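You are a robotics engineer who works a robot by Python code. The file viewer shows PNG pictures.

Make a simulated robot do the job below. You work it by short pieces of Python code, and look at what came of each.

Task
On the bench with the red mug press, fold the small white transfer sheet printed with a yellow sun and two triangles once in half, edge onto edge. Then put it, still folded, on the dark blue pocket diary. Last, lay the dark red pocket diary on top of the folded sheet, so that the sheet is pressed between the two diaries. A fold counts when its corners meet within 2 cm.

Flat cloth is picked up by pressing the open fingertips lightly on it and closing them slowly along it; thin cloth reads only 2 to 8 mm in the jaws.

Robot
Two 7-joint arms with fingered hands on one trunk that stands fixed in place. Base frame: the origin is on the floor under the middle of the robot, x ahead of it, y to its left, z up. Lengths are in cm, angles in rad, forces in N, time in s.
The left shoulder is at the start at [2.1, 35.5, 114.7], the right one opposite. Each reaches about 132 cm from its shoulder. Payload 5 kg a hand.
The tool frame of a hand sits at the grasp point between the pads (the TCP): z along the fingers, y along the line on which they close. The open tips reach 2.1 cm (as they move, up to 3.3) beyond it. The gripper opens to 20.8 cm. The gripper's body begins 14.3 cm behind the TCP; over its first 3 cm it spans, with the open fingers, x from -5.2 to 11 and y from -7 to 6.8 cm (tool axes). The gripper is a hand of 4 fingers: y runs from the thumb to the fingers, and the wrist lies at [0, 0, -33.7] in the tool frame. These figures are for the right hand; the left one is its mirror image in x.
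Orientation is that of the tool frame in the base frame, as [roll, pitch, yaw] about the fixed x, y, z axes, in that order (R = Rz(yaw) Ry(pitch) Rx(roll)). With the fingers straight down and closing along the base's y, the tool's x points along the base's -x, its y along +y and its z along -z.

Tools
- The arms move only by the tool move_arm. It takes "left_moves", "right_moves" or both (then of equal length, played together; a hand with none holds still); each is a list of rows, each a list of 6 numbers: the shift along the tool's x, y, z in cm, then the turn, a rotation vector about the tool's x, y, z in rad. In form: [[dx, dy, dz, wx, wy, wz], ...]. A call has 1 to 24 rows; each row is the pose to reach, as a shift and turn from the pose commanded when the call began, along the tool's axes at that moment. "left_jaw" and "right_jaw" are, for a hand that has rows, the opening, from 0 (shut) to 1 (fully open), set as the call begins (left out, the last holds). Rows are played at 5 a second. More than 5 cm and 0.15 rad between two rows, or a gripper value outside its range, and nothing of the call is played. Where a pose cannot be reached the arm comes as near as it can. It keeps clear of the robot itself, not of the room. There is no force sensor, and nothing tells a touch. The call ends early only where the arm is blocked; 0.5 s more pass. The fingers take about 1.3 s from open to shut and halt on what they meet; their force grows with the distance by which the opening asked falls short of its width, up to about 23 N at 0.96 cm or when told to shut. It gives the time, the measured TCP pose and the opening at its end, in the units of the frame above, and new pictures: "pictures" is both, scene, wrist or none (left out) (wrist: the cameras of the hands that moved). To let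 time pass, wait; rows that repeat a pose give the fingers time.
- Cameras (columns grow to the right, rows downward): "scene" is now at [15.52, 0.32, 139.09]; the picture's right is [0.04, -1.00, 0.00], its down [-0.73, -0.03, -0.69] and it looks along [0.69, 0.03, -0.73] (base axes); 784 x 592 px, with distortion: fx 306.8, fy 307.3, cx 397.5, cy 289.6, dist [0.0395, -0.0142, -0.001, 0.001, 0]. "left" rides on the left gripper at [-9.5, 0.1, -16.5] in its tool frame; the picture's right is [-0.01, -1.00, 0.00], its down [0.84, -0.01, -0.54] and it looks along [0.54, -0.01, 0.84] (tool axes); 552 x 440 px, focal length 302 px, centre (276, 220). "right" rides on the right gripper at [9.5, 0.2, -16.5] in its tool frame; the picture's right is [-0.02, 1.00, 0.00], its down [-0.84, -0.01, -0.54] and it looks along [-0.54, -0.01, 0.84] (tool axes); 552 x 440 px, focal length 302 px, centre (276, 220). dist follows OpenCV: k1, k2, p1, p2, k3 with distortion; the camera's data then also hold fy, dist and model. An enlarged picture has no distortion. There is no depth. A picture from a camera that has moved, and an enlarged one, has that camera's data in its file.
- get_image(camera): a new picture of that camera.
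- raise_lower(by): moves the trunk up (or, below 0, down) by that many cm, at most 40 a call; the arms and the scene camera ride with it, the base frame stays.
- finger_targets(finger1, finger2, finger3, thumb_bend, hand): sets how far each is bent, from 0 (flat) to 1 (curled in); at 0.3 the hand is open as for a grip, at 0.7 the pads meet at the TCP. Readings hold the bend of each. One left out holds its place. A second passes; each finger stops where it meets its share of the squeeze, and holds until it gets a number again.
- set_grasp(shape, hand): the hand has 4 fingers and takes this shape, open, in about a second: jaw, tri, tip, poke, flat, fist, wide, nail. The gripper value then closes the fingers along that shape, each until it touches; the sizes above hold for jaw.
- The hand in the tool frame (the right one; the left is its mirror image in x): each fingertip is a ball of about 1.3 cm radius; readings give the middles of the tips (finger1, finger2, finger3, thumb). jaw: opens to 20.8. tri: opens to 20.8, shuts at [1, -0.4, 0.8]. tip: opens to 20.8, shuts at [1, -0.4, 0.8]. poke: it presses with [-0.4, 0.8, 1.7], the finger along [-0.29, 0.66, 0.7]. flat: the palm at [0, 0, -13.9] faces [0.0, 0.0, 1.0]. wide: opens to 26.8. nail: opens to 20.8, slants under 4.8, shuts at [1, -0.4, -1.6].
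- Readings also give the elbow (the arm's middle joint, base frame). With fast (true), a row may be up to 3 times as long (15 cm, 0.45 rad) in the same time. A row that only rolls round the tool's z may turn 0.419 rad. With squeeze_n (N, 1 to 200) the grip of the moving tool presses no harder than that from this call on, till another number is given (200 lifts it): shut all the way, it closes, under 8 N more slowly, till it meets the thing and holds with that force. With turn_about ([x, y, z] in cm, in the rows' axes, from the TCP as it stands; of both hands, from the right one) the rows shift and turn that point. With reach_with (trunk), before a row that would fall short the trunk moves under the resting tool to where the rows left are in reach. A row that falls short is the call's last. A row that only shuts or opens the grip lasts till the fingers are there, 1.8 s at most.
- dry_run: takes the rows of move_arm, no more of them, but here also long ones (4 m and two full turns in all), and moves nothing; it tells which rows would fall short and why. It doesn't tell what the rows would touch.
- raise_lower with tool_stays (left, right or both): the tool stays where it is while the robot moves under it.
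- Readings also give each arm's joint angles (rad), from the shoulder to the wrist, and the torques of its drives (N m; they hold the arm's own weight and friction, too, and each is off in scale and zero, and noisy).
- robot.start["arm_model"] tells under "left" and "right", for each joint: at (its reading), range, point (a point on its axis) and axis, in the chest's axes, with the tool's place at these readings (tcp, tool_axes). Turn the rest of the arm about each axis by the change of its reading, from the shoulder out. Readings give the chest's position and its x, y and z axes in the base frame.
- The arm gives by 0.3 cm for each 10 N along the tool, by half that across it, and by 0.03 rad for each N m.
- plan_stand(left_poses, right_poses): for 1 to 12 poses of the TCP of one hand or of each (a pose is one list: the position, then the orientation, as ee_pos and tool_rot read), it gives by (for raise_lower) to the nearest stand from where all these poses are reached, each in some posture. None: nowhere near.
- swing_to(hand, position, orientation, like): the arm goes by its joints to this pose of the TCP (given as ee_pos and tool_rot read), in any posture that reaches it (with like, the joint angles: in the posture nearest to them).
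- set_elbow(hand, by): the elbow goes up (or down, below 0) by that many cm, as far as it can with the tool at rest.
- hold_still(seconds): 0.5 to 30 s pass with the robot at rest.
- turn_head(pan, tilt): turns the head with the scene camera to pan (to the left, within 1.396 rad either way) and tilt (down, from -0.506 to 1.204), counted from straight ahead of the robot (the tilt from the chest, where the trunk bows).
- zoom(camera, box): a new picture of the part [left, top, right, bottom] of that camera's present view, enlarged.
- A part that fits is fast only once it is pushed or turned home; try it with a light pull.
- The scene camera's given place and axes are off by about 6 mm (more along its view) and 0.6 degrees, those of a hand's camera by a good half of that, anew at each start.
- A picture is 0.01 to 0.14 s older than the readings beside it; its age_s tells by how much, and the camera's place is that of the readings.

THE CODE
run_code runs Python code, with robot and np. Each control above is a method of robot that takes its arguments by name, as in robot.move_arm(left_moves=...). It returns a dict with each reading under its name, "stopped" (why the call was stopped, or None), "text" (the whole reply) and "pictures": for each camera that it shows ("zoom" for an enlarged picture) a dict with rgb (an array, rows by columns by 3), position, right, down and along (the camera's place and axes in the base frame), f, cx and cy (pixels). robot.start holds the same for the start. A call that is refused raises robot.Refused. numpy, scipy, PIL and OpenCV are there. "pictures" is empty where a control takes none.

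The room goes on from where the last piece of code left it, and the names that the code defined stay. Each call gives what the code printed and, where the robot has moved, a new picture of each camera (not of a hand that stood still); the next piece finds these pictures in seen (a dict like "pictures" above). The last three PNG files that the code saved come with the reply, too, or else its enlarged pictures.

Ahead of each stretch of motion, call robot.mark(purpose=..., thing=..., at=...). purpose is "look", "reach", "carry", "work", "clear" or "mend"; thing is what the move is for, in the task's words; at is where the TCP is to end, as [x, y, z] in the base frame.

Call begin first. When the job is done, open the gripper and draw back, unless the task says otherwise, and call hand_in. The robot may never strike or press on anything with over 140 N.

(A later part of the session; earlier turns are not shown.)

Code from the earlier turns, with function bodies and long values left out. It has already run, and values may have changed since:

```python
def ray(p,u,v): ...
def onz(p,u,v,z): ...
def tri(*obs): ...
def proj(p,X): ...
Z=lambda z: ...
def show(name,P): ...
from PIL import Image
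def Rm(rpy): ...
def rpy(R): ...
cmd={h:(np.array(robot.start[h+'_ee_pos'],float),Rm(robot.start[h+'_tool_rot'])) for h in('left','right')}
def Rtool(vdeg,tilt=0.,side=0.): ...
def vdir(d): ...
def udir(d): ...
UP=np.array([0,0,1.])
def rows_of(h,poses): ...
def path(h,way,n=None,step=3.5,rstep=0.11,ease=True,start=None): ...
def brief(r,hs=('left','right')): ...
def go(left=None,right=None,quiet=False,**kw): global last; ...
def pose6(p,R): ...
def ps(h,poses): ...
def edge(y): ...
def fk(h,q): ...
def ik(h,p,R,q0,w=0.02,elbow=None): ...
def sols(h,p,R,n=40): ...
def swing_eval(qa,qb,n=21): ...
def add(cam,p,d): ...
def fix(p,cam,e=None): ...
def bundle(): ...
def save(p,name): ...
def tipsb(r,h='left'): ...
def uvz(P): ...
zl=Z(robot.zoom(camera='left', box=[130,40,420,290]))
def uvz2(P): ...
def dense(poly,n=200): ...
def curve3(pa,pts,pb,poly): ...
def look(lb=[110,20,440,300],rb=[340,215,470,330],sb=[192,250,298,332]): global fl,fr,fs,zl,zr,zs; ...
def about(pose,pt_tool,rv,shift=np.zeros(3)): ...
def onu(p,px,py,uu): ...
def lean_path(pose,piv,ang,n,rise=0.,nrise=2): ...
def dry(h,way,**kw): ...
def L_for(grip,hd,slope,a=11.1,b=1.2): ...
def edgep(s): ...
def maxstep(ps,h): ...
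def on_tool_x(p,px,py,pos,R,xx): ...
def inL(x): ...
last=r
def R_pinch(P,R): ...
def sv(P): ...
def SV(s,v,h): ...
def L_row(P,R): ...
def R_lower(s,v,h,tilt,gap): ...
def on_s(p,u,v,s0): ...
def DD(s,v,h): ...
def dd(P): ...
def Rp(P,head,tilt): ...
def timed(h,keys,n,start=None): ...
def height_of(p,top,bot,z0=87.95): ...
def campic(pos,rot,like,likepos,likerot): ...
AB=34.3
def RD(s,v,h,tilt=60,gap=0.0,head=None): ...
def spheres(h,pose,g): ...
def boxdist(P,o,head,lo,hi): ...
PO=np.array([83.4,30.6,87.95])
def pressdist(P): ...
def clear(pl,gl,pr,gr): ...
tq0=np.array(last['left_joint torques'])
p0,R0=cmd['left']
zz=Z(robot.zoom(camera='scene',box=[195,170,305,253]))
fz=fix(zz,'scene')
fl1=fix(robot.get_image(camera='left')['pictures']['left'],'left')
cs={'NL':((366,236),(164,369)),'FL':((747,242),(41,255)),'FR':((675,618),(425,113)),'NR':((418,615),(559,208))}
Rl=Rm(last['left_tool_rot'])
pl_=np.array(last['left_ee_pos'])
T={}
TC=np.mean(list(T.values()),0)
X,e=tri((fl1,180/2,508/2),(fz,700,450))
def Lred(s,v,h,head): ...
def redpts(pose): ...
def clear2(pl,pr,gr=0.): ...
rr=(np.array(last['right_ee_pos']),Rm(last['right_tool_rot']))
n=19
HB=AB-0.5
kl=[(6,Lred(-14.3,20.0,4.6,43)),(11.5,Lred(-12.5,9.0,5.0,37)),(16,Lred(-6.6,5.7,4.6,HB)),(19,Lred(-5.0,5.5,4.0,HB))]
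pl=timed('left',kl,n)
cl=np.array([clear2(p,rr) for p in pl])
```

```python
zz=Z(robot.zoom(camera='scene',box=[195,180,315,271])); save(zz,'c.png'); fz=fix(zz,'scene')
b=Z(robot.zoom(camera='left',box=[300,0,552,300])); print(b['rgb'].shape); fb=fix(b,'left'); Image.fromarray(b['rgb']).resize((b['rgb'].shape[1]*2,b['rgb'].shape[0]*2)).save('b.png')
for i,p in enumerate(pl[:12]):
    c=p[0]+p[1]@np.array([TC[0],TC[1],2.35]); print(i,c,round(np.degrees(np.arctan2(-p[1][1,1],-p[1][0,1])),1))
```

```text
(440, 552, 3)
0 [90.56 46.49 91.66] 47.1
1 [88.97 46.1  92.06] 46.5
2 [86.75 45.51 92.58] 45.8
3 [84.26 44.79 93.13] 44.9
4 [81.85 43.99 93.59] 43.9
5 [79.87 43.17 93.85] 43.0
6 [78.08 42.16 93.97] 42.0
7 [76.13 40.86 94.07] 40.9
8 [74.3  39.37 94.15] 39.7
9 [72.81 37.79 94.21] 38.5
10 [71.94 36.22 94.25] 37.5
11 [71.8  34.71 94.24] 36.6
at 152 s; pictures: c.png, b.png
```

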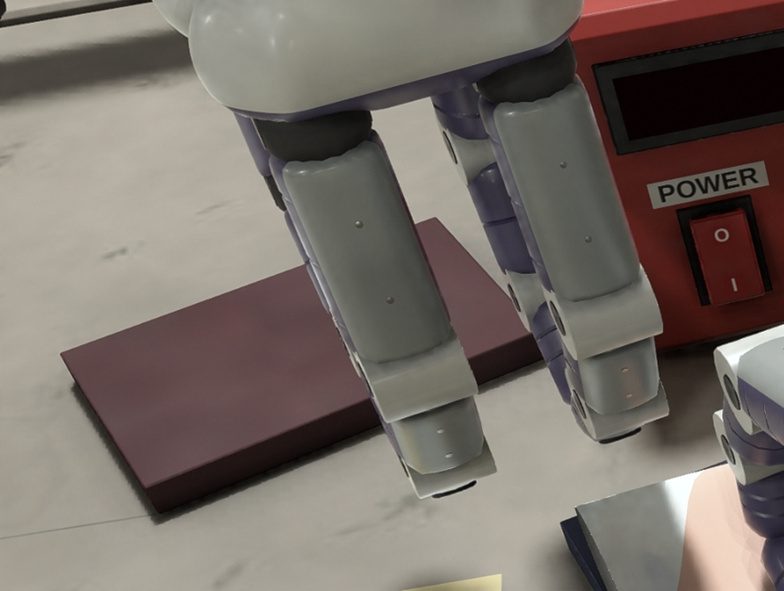

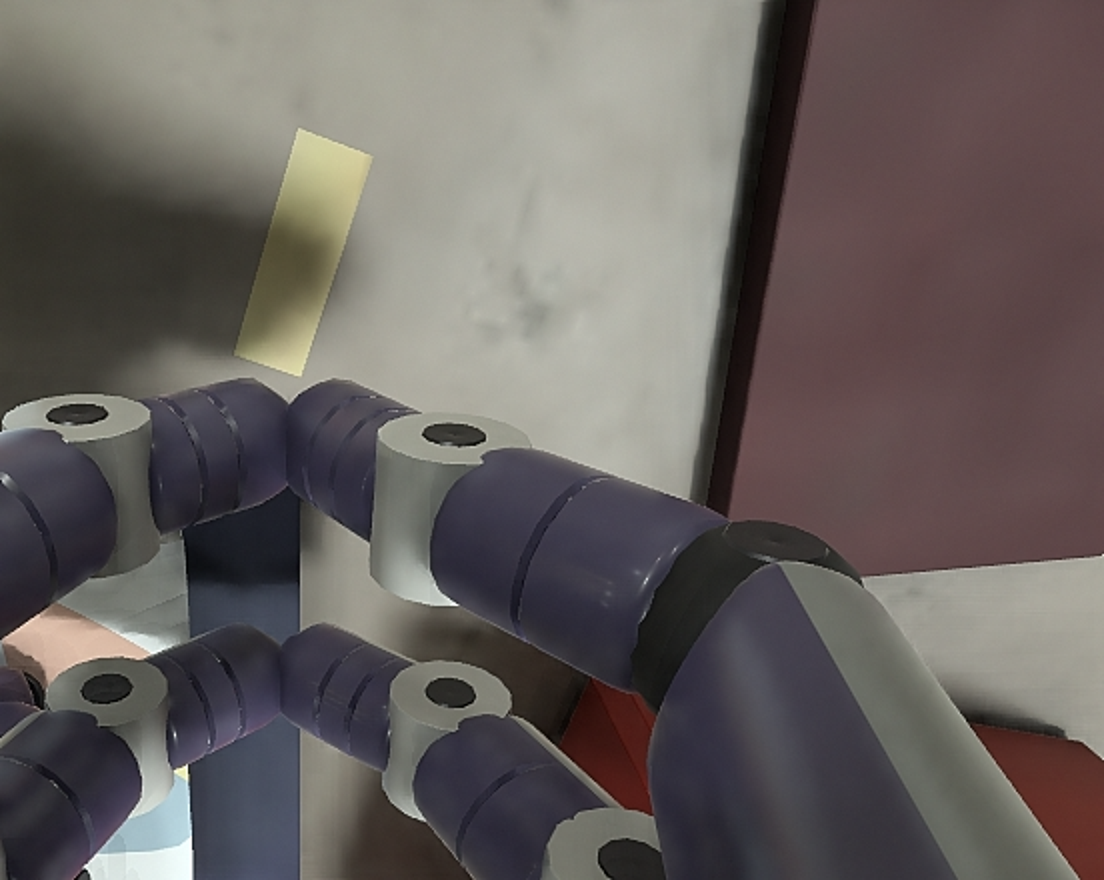

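```python
Q={k:onz(fz,u,v,89.25) for k,(u,v) in dict(FL=(61,354),NL=(145,488),FR=(436,218)).items()}
Q['NR']=Q['NL']+Q['FR']-Q['FL']
for k,v in Q.items(): print(k,v,dd(v),round(pressdist(v),1))
C=(Q['NL']+Q['FR'])/2; d=Q['FR']-Q['FL']; print(C,dd(C),np.degrees(np.arctan2(d[1],d[0]))+90,np.linalg.norm(d),np.linalg.norm(Q['FL']-Q['NL']))
print(robot.start.keys())
print(robot.start['text'][:200])
# T-shirt outline near the diary
fs0=fix(Z(robot.zoom(camera='scene',box=[100,190,330,363])),'scene'); save(fs0,'c.png')
```

```text
FL [81.3  53.24 89.25] [-21.82  32.36   0.  ] 21.6
NL [73.08 46.2  89.25] [-20.63  21.6    0.  ] 18.7
FR [91.68 41.2  89.25] [-6.02 34.14  0.  ] 6.4
NR [83.45 34.15 89.25] [-4.84 23.37  0.  ] 3.2
[82.38 43.7  89.25] [-13.33  27.87   0.  ] 40.72818549400304 15.895394859669581 10.830495096972765
dict_keys(['stopped', 'text', 'clock', 'left_ee_pos', 'left_tool_rot', 'left_opening', 'left_shape', 'left_bend', 'left_fingertips', 'left_joint angles', 'left_joint torques', 'left_elbow', 'right_ee_pos', 'right_tool_rot', 'right_opening', 'right_shape', 'right_bend', 'right_fingertips', 'right_joint angles', 'right_joint torques', 'right_elbow', 'trunk travel left (down, up)', 'chest position', 'chest axes', 'head pan, tilt', 'pictures', 'arm_model'])
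clock: 0.0
left_ee_pos: [50.28, 56.01, 108.92]
left_tool_rot: [3.141, -0.002, -2.686]
left_opening: 20.77
left_shape: jaw
left_bend: [0.3, 0.3, 0.3, 0.3]
left_fingertips: [[-2.92, 11.66, 0.83], [2.88,
at 152 s; pictures: c.png
```

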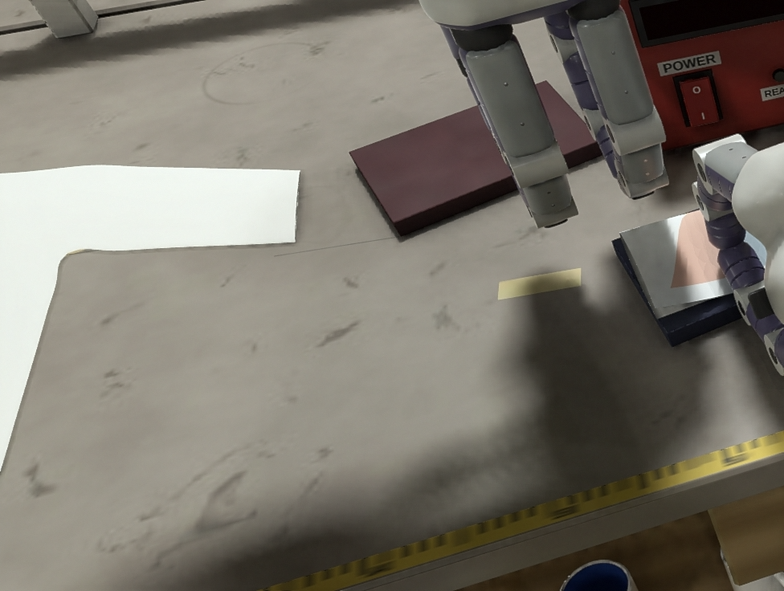

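```python
A1=onz(fl1,330/2,553/2,87.95); A2=onz(fl1,412/2,575/2,87.95); A0=onz(fl1,185/2,508/2,87.95); print('press left side bottom',A0,A1,A2)
B1=onz(fb,965/2,722/2,87.95); B2=onz(fb,1080/2,741/2,87.95); print(B1,B2,np.degrees(np.arctan2(*(B2-A0)[1::-1])))
E1,E2=onz(fb,865/2,576/2,89.25),onz(fb,1100/2,555/2,89.25); N1,N2=onz(fb,815/2,2/2,89.25),onz(fb,729/2,515/2,89.25)
print('right edge',E1,E2,np.degrees(np.arctan2(*(E2-E1)[1::-1])),'near edge',N1,N2,np.degrees(np.arctan2(*(N2-N1)[1::-1]))+90)
zp=Z(robot.zoom(camera='scene',box=[255,135,375,245])); fp=fix(zp,'scene'); save(zp,'c.png'); print(zp['rgb'].shape)
# finger link angle against opening, from the hub discs in the left camera
Rl=Rm(last['left_tool_rot']); pl_=np.array(last['left_ee_pos']); fl2=fix(seen['left'],'left')
def tool_on_x(u,v,x0):
    o,d=ray(fl2,u,v); o=Rl.T@(o-pl_); d=Rl.T@d; return o+d*(x0-o[0])/d[0]
for g,yt,hub,mid in ((14.3,8.42,(138,291),(0,385)),(13.1,7.88,(158,290),(5,384)),(10.6,6.1,(211,287),(25,381)),(0.4,1.41,(381,282),(196,360))):
    H=tool_on_x(hub[0]/2,hub[1]/2,-4.2); M=tool_on_x(mid[0]/2,mid[1]/2,-4.3)
    print(g,H,M,round(np.degrees(np.arctan2(H[1]-yt,0.85-H[2])),1))
```

```text
press left side bottom [83.72 29.77 87.95] [90.1  32.54 87.95] [93.86 34.43 87.95]
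[95.59 35.47 87.95] [99.66 37.26 87.95] 25.16245138599533
right edge [86.74 37.07 89.25] [91.75 41.36 89.25] 40.58072579477747 near edge [74.27 44.95 89.25] [81.95 36.11 89.25] 40.96724919003657
(591, 784, 3)
14.3 [-4.2   9.94 -1.91] [-4.3   9.3  -7.14] 28.9
13.1 [-4.2   9.5  -1.82] [-4.3   9.24 -7.1 ] 31.3
10.6 [-4.2   8.32 -1.54] [-4.3   8.99 -6.97] 42.9
0.4 [-4.2   4.17 -0.96] [-4.3   6.45 -6.03] 56.7
at 152 s; pictures: c.png
```

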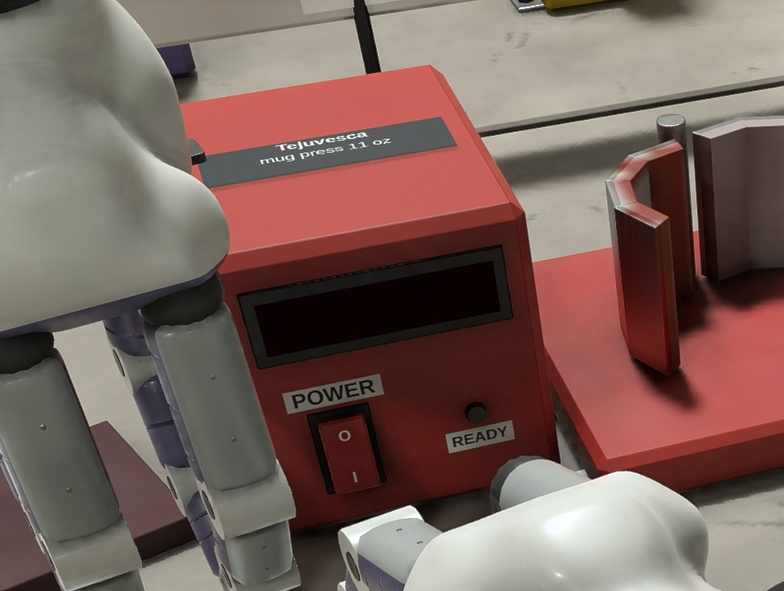

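```python
S1,S2=onz(fs0,299,171,88.0),onz(fs0,296,242,88.0); print('sleeve end',S1,S2)
CR=np.array([82.38,43.72,89.24]); AR=40.8
def rr_(P): d=np.array(P)-CR; return np.array([d@udir(AR),d@vdir(AR)])
print(rr_(S1),rr_(S2))
# press height from its front right edge
FRb=np.array([89.6,17.0,87.95]); o,d=ray(fp,522,208); t=((FRb-o)[:2]@d[:2])/(d[:2]@d[:2]); print('press top',o+d*t)
for P in ((84.1,30.57,0),(90.1-0.6*.423,32.54+0.6*.906,0),(95.59,35.47,0)): print(rr_(P))
RG=Rtool(AR-90)
G=CR-1.6*udir(AR)
way=[(np.array([70.5,34,99.]),Rtool(10)),(np.array([76,44,100.]),Rtool(-35)),(np.array([G[0],G[1],96.]),RG),(np.array([G[0],G[1],90.2]),RG)]
print(dry('left',way))
```

```text
sleeve end [80.44 57.41 88.  ] [72.17 53.52 88.  ]
[-11.63   7.48] [-14.09  -1.32]
press top [ 89.64  16.83 102.54]
[11.08 -7.29]
[12.93 -1.3 ]
[14.88  4.61]
every row is in reach
at 152 s; pictures: scene
```

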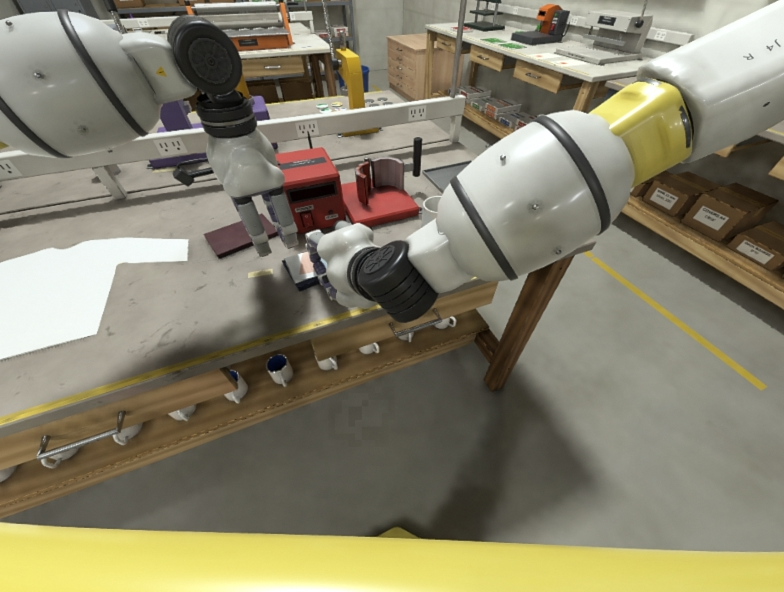

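```python
fl_=fix(zl,'left')
for n_,a,b in (('distal',(389,452),(579,409)),('middle',(222,598),(561,316))):
    X,e=tri((fl_,a[0]/2,a[1]/2),(fz,*b)); print(n_,Rl.T@(X-pl_),e)
print(last['left_fingertips'])
print(tool_on_x(202,141,-4.2),tool_on_x(212,235,1.6))
st=robot.start['pictures']; print(st.keys())
Image.fromarray(st['left']['rgb']).resize((1104,880),Image.LANCZOS).save('b.png')
```

```text
distal [ 1.62  3.59 -1.17] [0.01, 0.01]
middle [ 1.6   5.77 -6.16] [0.12, 0.12]
[[-2.91, 0.82, 0.85], [2.95, 0.98, 0.78], [2.9, -1.03, 0.94], [-2.85, -1.12, 0.86]]
[-4.2   3.57 -0.94] [ 1.6   3.56 -1.27]
dict_keys(['scene', 'right', 'left'])
at 152 s; pictures: b.png
```

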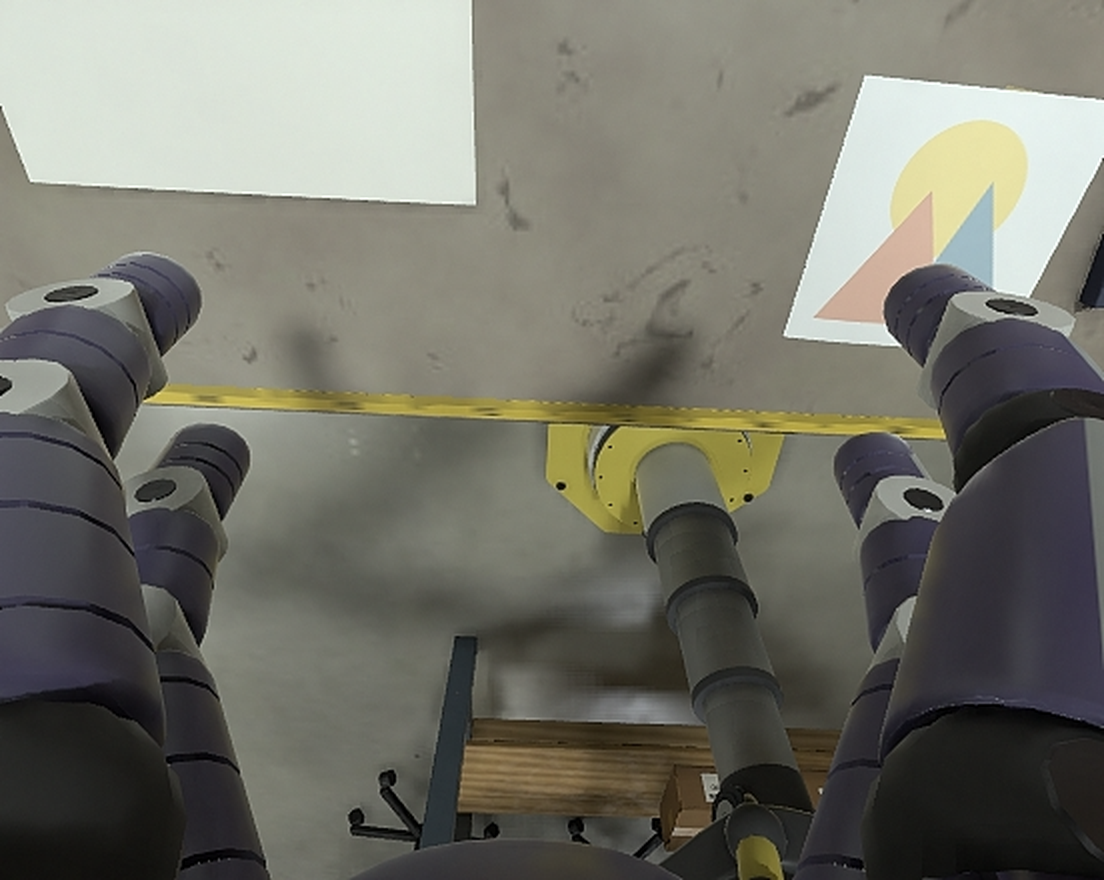

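```python
print('open hub',tool_on_x(36,146.5,-4.2),'flange',tool_on_x(3,152,-4.2),tool_on_x(505.5,153.5,-4.2),tool_on_x(537,160,-4.2))
def spheres(h,pose,g):
    p,R=pose; S=[]; yt=g/2+1.3; al=np.radians(max(57-2.3*g,5)); y1=yt+3.2*np.sin(al); z1=0.85-3.2*np.cos(al); y2=np.interp(g,[0,10.6,14.3,20.8],[6.3,8.9,9.3,10.0])
    for x in(-2.9,2.9):
        for sg in(-1,1):
            ch=[np.array([x,sg*yt,0.85]),np.array([x,sg*y1,z1]),np.array([x,sg*y2,z1-5.2]),np.array([x,sg*5.6,-13])]
            for i,(a,b) in enumerate(zip(ch[:-1],ch[1:])):
                for t in(0,.33,.67): S.append((p+R@(a+(b-a)*t),1.4 if (i==0 or t) else 1.7))
            S.append((p+R@ch[-1],2.0))
    S.append((p+R@np.array([0,0,-19]),7.5)); S.append((p+R@np.array([0,0,-28]),6))
    S.append((p+R@np.array([9.5 if h=='right' else -9.5,0,-17.5]),3.5))
    return S
PO=np.array([83.55,30.3,87.95])
def pressdist(P): return min(boxdist(P,PO,24.8,(0,0,0),(15,18,14.7)),boxdist(P,PO,24.8,(2.5,-1.3,2.5),(6,0,7.5)))
G=CR-2.8*udir(AR)
n=15
kl=[(4,(np.array([68.3,36.5,97.5]),Rtool(14))),(9,(np.array([72.5,45.5,98.5]),Rtool(-22))),(15,(np.array([G[0],G[1],94.5]),RG))]
pl=timed('left',kl,n); print(maxstep(pl,'left'),dry('left',pl))
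for rate in(7,16): print(np.array([clear(p,min(20.8,(i+1)*0.2*rate),rr,0) for i,p in enumerate(pl)]).T)
for off in(1.6,1.9,2.2):
    g_=CR-off*udir(AR); print(off,clear((np.array([g_[0],g_[1],91]),RG),20.8,rr,0))
```

```text
open hub [-4.2  11.43 -2.12] flange [-4.2  12.41 -2.93] [ -4.2  -11.63  -2.23] [ -4.2  -12.58  -3.06]
(np.float64(2.4723792652475947), 0.13810892799228228) every row is in reach
[[ 2.1  4.2  7.2  9.9 12.4 15.4 17.6 18.8 19.2 19.1 19.1 19.2 19.4 19.6 19.7]
 [ 4.2  5.1  6.4  7.3  7.7  8.2  8.7  8.8  8.1  6.9  5.4  4.   2.8  1.8  1.1]]
[[ 1.8  4.1  7.4 10.5 13.7 17.4 19.5 20.  19.9 19.5 19.4 19.3 19.5 19.6 19.7]
 [ 3.9  4.6  5.7  6.3  6.3  6.3  6.4  6.4  5.8  4.8  3.7  2.7  1.9  1.3  1.1]]
1.6 (np.float64(19.8), np.float64(-0.0))
1.9 (np.float64(19.8), np.float64(0.3))
2.2 (np.float64(19.8), np.float64(0.6))
at 152 s; pictures: scene
```

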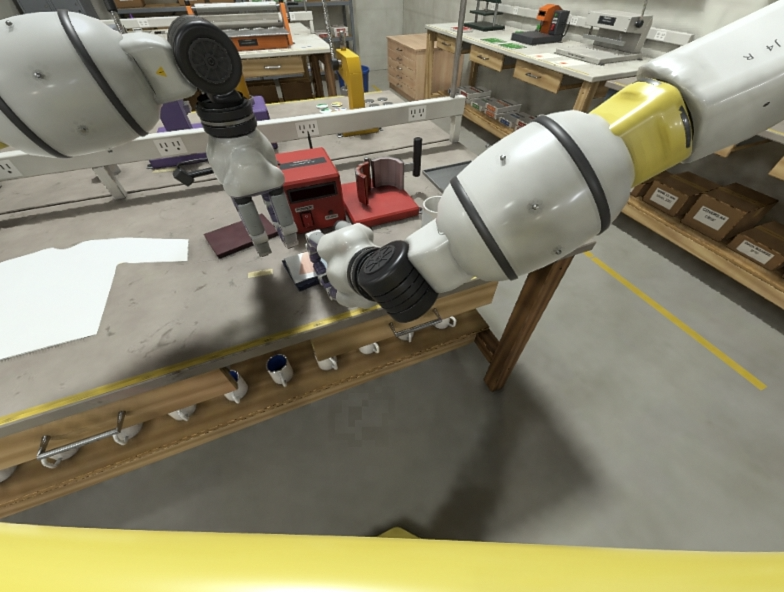

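```python
G=CR-1.9*udir(AR)
kl=[(4,(np.array([68.3,36.5,97.5]),Rtool(14))),(9,(np.array([72.5,45.5,98.5]),Rtool(-22))),(15,(np.array([G[0],G[1],94.0]),RG))]
pl=timed('left',kl,n); print(maxstep(pl,'left'),dry('left',pl))
robot.mark(purpose='mend',thing='dark red pocket diary',at=pl[-1][0].tolist())
r=go(left=pl,left_jaw=19.3/20.8)
zz=Z(robot.zoom(camera='scene',box=[180,170,320,276])); save(zz,'c.png'); fz=fix(zz,'scene')
fl1=fix(robot.get_image(camera='left')['pictures']['left'],'left'); Image.fromarray(fl1['rgb']).resize((1104,880),Image.LANCZOS).save('b.png')
print(last['chest position'],[rr_(p) for p in tipsb(last,'left')])
```

```text
(np.float64(2.4880797322710047), 0.13810892799228228) every row is in reach
t 155.6 stopped None
left pos [81.07 45.23 93.95] err [-0.07  0.07 -0.05] rerr [-2.  6.  5.] open 19.27 bend [0.33, 0.33, 0.33, 0.33]
  tips [[-2.88, 10.89, 0.75], [2.9, 10.81, 0.94], [2.93, -10.86, 0.79], [-2.87, -10.98, 0.93]] 
  tips base [[76.18, 55.38, 93.2], [71.83, 51.56, 93.04], [85.9, 35.07, 93.16], [90.38, 38.75, 92.99]]
  q [1.71, 0.77, -1.536, 1.36, -1.497, 1.723, -0.265] tq [71.68, -6.26, 30.77, 0.33, -0.21, 0.28, 0.0] elbow [40.87, 68.58, 120.37]
[0.05, -0.01, 115.0] [array([-12.88,   2.92]), array([-12.82,  -2.86]), array([ 8.85, -2.99]), array([8.99, 2.81])]
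at 156 s; pictures: scene, left, c.png, b.png
```

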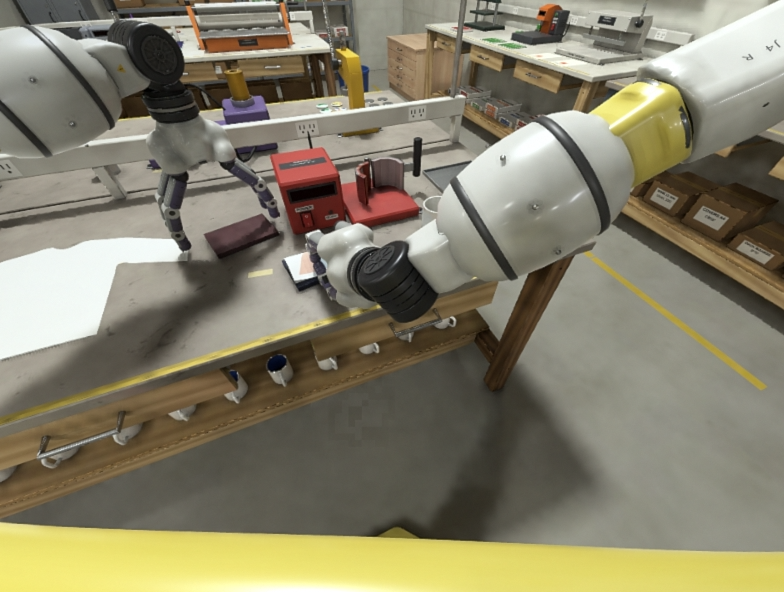

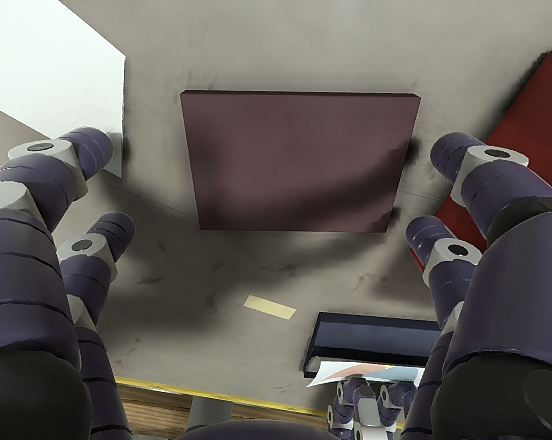

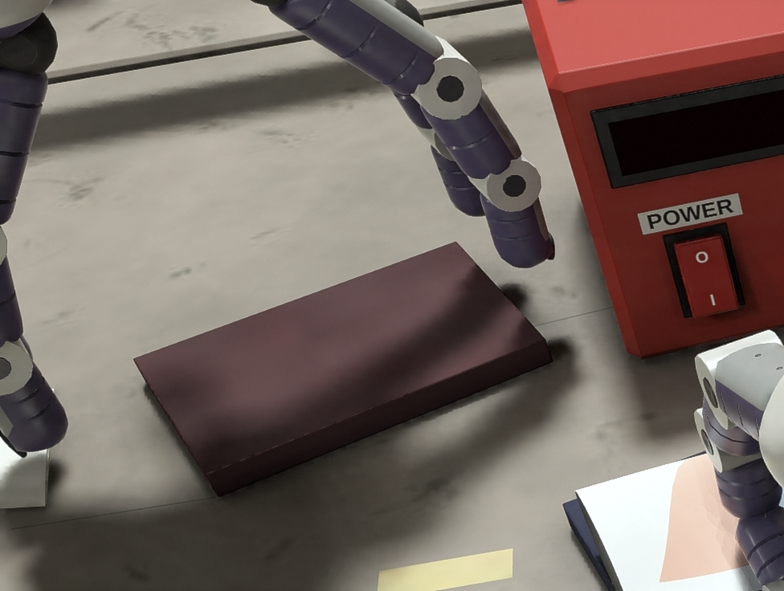

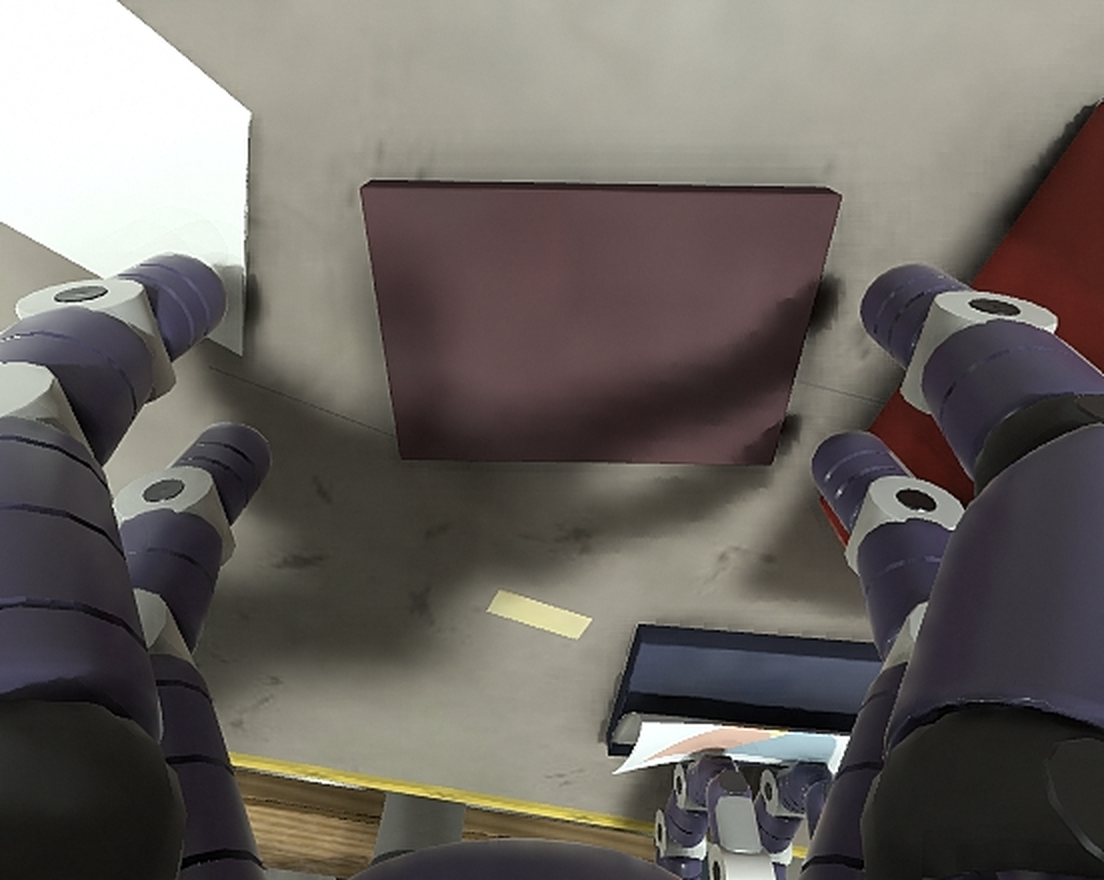

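```python
cs={'FL':((361,189),(134,359)),'FR':((841,196),(457,242)),'NR':((773,465),(546,340)),'NL':((401,459),(208,473))}
Rl=Rm(last['left_tool_rot']); pl_=np.array(last['left_ee_pos']); P={}
for k,(a,b) in cs.items():
    X,e=tri((fl1,a[0]/2,a[1]/2),(fz,*b)); P[k]=X; print(k,X,rr_(X),Rl.T@(X-pl_),e)
print(np.mean(list(P.values()),0))
print('sleeve',[rr_(onz(fl1,u/2,v/2,88.1)) for u,v in((251,113),(246,240),(242,356))])
print('press',[rr_(onz(fl1,u/2,v/2,87.95)) for u,v in((1100,102),(975,280),(872,428),(820,497))],rr_(onz(fz,632,356,87.95)))
a=Z(robot.zoom(camera='scene',box=[255,195,295,225])); save(a,'c.png')
b=Z(robot.zoom(camera='scene',box=[165,225,205,260])); save(b,'a.png'); fa=fix(a,'scene'); fb=fix(b,'scene')
```

```text
FL [81.3  53.29 89.27] [-7.95  5.44] [-5.45  5.97  4.66] [0.03, 0.03]
FR [91.69 41.22 89.25] [7.98 5.41] [-5.49 -9.96  4.66] [0.02, 0.02]
NR [83.41 34.09 89.29] [ 7.97 -5.51] [  5.43 -10.     4.67] [0.02, 0.02]
NL [73.11 46.2  89.3 ] [-7.94 -5.4 ] [5.4  5.91 4.69] [0.06, 0.06]
[82.38 43.7  89.28]
sleeve [array([-11.56,   7.53]), array([-12.8 ,   3.42]), array([-14.19,  -1.22])]
press [array([16.21,  8.16]), array([14.45,  2.23]), array([12.53, -4.42]), array([11.22, -8.28])] [11.16 -7.43]
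at 156 s; pictures: c.png, a.png
```

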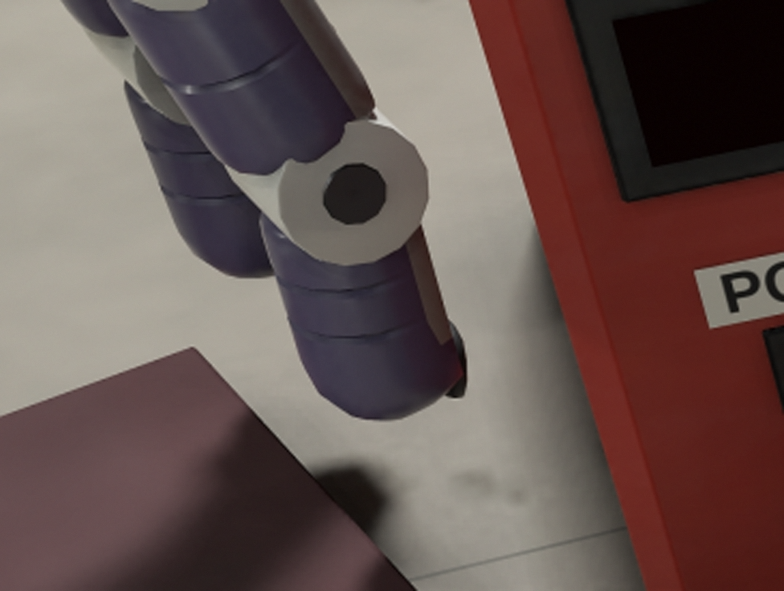

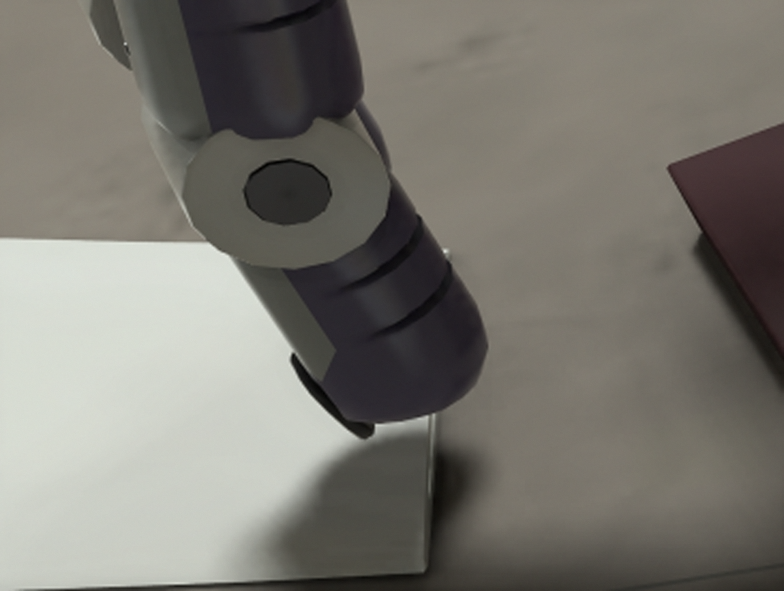

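```python
tq0=np.array(last['left_joint torques'])
p0=cmd['left'][0]
G2=p0+1.17*udir(AR)+0.03*vdir(AR); 
tg=(np.array([G2[0],G2[1],90.0]),RG)
pl=timed('left',[(3,(np.array([G2[0],G2[1],92.2]),RG)),(7,tg)],7)
robot.mark(purpose='mend',thing='dark red pocket diary',at=tg[0].tolist())
r=go(left=pl,left_jaw=18.8/20.8)
print(np.array(last['left_joint torques'])-tq0,last['chest position'],[rr_(p) for p in tipsb(last,'left')])
zz=Z(robot.zoom(camera='scene',box=[180,185,305,279])); save(zz,'c.png'); fz=fix(zz,'scene')
fl1=fix(robot.get_image(camera='left')['pictures']['left'],'left'); Image.fromarray(fl1['rgb']).resize((1104,880),Image.LANCZOS).save('b.png')
```

```text
t 157.5 stopped None
left pos [81.89 44.27 90.16] err [-0.04 -0.02  0.16] rerr [-1.  3.  1.] open 18.71 bend [0.34, 0.34, 0.34, 0.34]
  tips [[-2.86, 10.59, 0.76], [2.9, 10.68, 0.85], [2.88, -10.72, 0.76], [-3.0, -10.69, 0.82]] 
  tips base [[77.14, 54.16, 89.4], [72.72, 50.46, 89.33], [86.71, 34.27, 89.4], [91.14, 38.13, 89.32]]
  q [1.679, 0.757, -1.564, 1.36, -1.51, 1.665, -0.253] tq [71.42, -4.66, 30.28, 2.24, -0.27, 0.18, -0.11] elbow [41.46, 67.86, 119.23]
[-0.26  1.6  -0.49  1.91 -0.06 -0.1  -0.11] [0.04, -0.03, 114.99] [array([-11.33,   2.85]), array([-11.42,  -2.91]), array([ 9.98, -2.9 ]), array([9.95, 2.98])]
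at 157 s; pictures: scene, left, c.png, b.png
```

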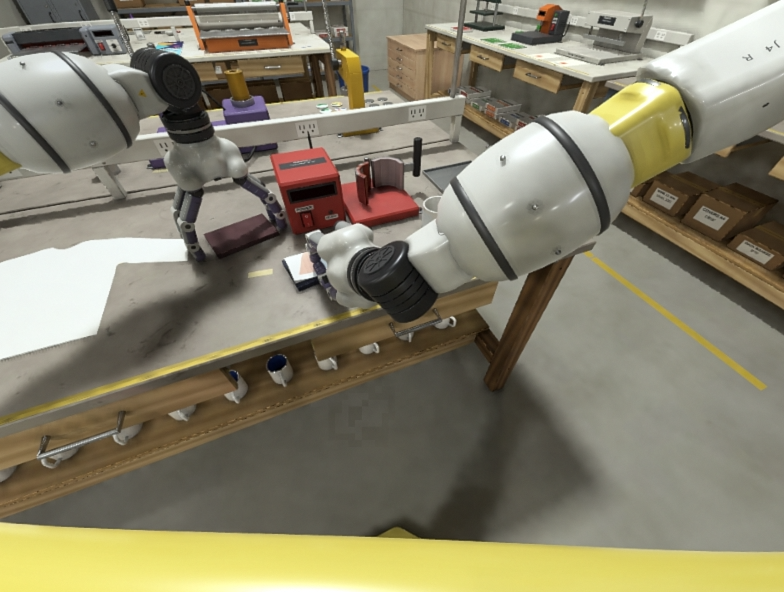

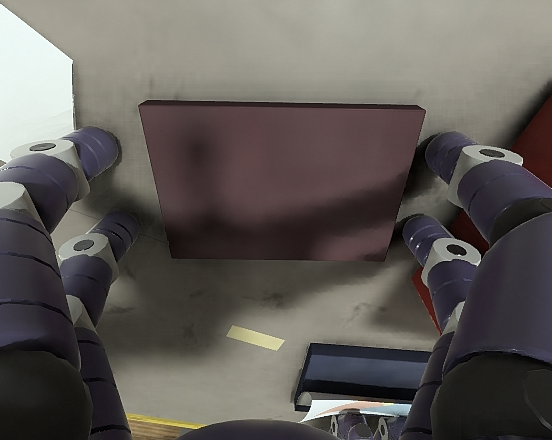

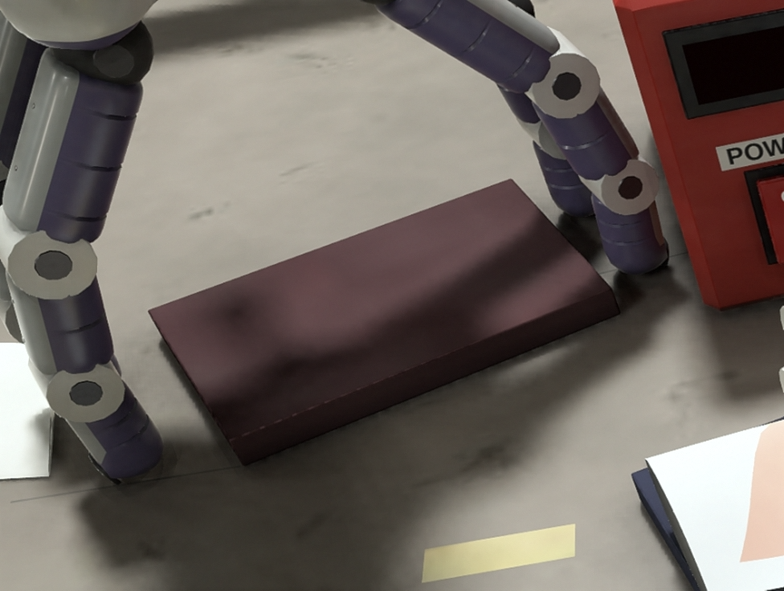

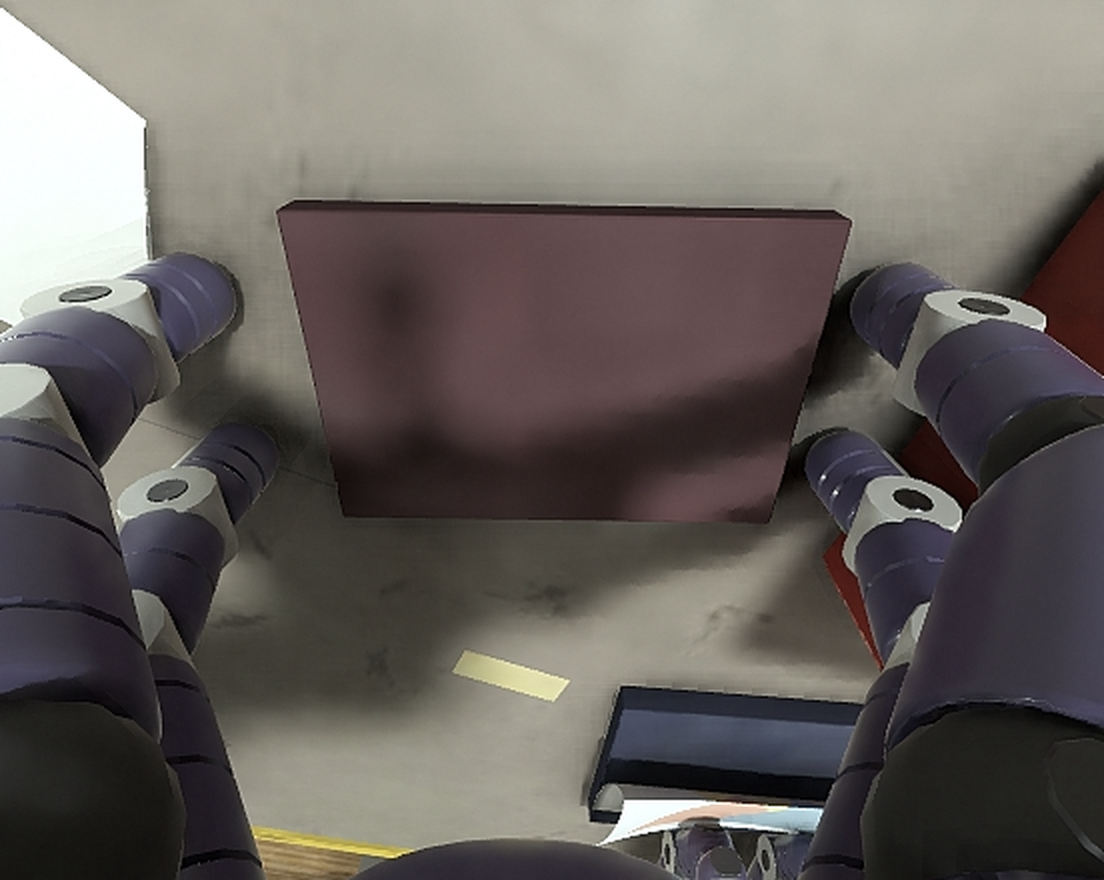

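```python
def red_in_tool(cs,fl_,fz_):
    Rl=Rm(last['left_tool_rot']); pl_=np.array(last['left_ee_pos']); T={}
    for k,(a,b) in cs.items():
        X,e=tri((fl_,a[0]/2,a[1]/2),(fz_,*b)); T[k]=Rl.T@(X-pl_); print(k,X,T[k],e)
    return T
T=red_in_tool({'FL':((277,211),(149,311)),'FR':((851,220),(512,179)),'NR':((770,523),(612,287)),'NL':((344,516),(230,440))},fl1,fz)
p0=cmd['left'][0]
tg=(p0+0.55*udir(AR)-0.3*UP,RG)
pl=timed('left',[(2,tg)],4)
robot.mark(purpose='mend',thing='dark red pocket diary',at=tg[0].tolist())
r=go(left=pl,left_jaw=0.0,squeeze_n=23)
print(np.array(last['left_joint torques'])-tq0,last['chest position'],[rr_(p) for p in tipsb(last,'left')])
zz=Z(robot.zoom(camera='scene',box=[180,185,305,279])); save(zz,'c.png'); fz=fix(zz,'scene')
fl1=fix(robot.get_image(camera='left')['pictures']['left'],'left'); Image.fromarray(fl1['rgb']).resize((1104,880),Image.LANCZOS).save('b.png')
```

```text
FL [81.34 53.32 89.24] [-5.5   7.21  0.9 ] [0.05, 0.05]
FR [91.74 41.26 89.21] [-5.49 -8.71  0.93] [0.05, 0.05]
NR [83.47 34.15 89.33] [ 5.41 -8.7   0.84] [0.05, 0.05]
NL [73.13 46.25 89.26] [5.34 7.22 0.92] [0.03, 0.03]
t 158.8 stopped None
left pos [82.19 43.72 90.2 ] err [-0.1  -0.16  0.5 ] rerr [-2.  3.  1.] open 16.34 bend [0.39, 0.39, 0.39, 0.38]
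  tips [[-2.85, 9.24, 0.85], [2.95, 9.5, 0.77], [2.9, -9.36, 0.76], [-2.94, -9.38, 0.88]] 
  tips base [[78.31, 52.58, 89.36], [73.75, 48.99, 89.45], [86.1, 34.74, 89.43], [90.54, 38.54, 89.3]]
  q [1.679, 0.745, -1.564, 1.347, -1.51, 1.669, -0.255] tq [64.49, -4.96, 26.34, 2.51, -0.22, -0.07, -0.1] elbow [41.65, 67.36, 119.14]
[-7.19  1.3  -4.43  2.18 -0.01 -0.35 -0.1 ] [0.02, -0.04, 114.99] [array([-9.36,  2.71]), array([-9.63, -3.09]), array([ 9.23, -3.05]), array([9.26, 2.79])]
at 159 s; pictures: scene, left, c.png, b.png
```

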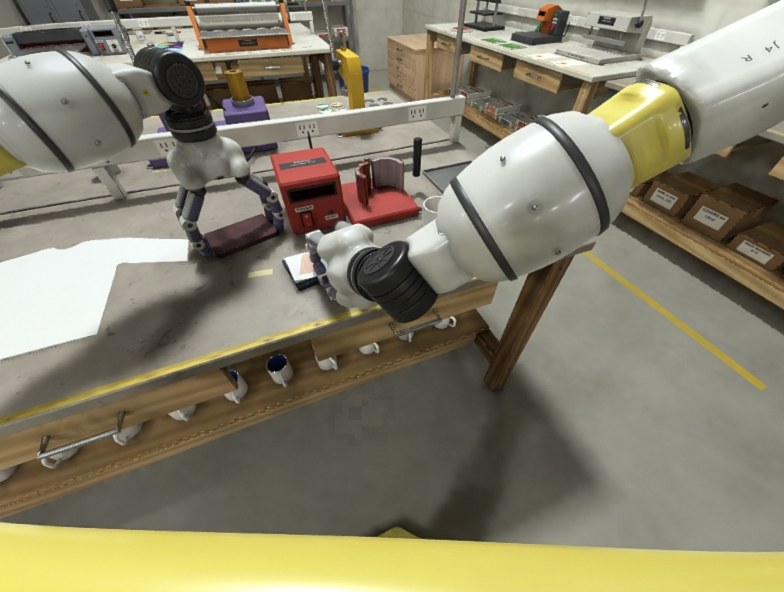

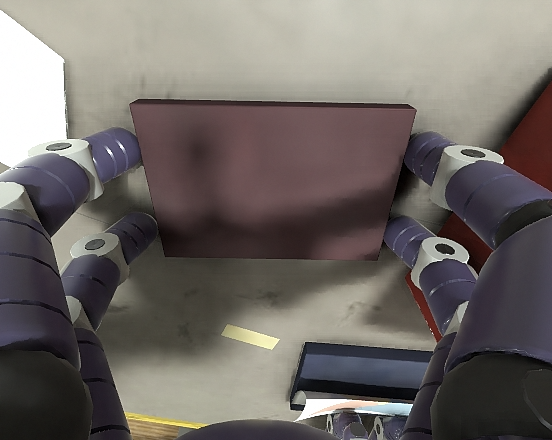

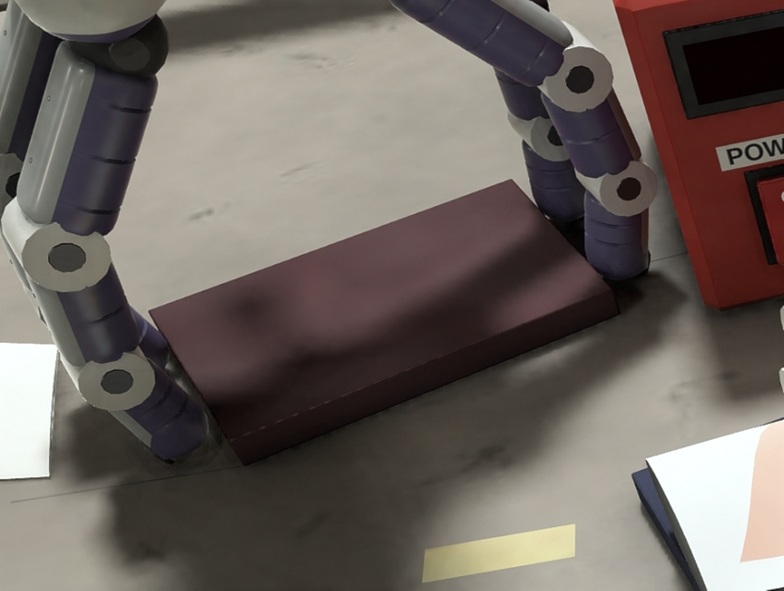

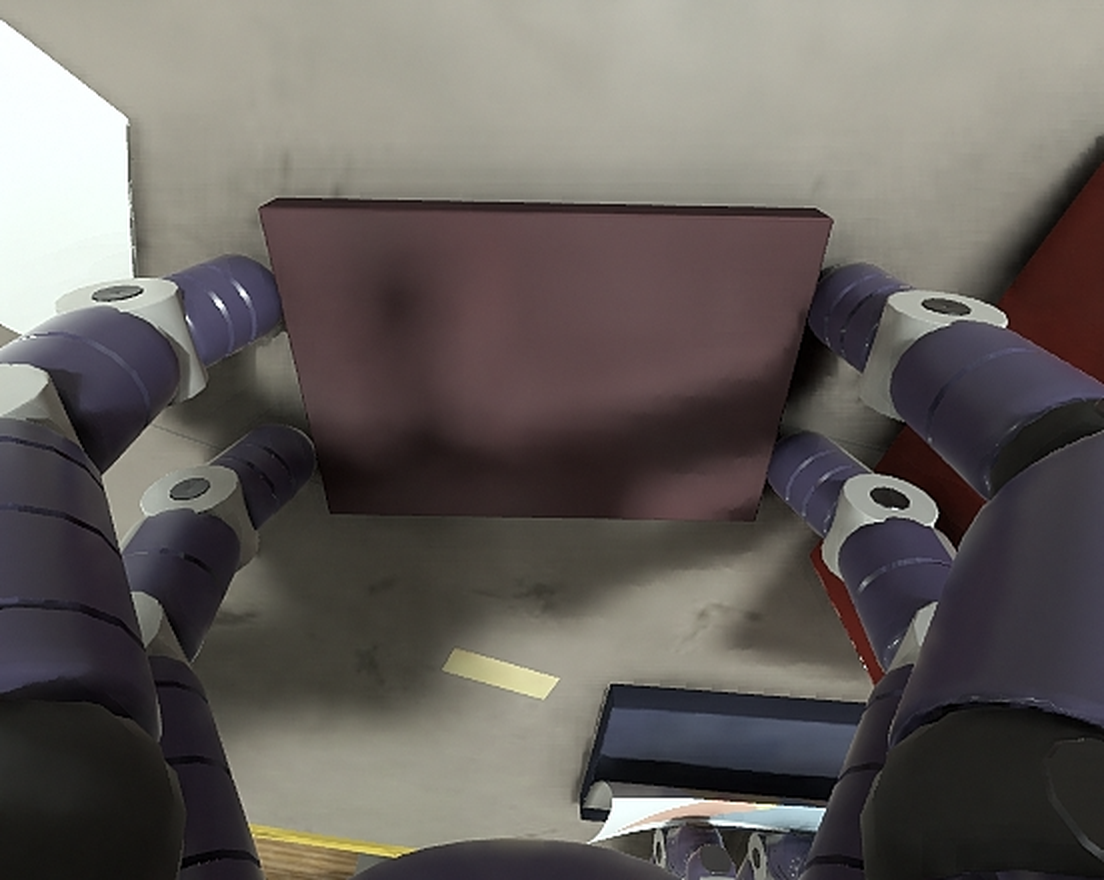

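```python
tg=(cmd['left'][0]+0.2*UP,RG)
r=go(left=[tg]*4)
print(np.array(last['left_joint torques'])-tq0,last['chest position'],[rr_(p) for p in tipsb(last,'left')])
zz=Z(robot.zoom(camera='scene',box=[180,185,305,279])); save(zz,'c.png'); fz=fix(zz,'scene')
fl1=fix(robot.get_image(camera='left')['pictures']['left'],'left'); Image.fromarray(fl1['rgb']).resize((1104,880),Image.LANCZOS).save('b.png')
```

```text
t 159.9 stopped None
left pos [82.27 43.76 90.32] err [-0.02 -0.12  0.42] rerr [-2.  3.  1.] open 15.26 bend [0.41, 0.41, 0.4, 0.41]
  tips [[-2.91, 8.9, 0.87], [2.93, 8.88, 0.75], [2.93, -9.02, 0.83], [-2.84, -9.01, 0.89]] 
  tips base [[78.66, 52.4, 89.46], [74.25, 48.57, 89.59], [85.94, 35.01, 89.48], [90.3, 38.79, 89.41]]
  q [1.679, 0.747, -1.564, 1.351, -1.511, 1.669, -0.251] tq [66.69, -5.51, 27.4, 1.03, -0.16, -0.06, -0.03] elbow [41.65, 67.36, 119.14]
[-4.99  0.75 -3.37  0.7   0.05 -0.34 -0.03] [0.03, -0.04, 114.98] [array([-9.  ,  2.85]), array([-8.98, -2.98]), array([ 8.92, -2.99]), array([8.91, 2.78])]
at 160 s; pictures: scene, left, c.png, b.png
```

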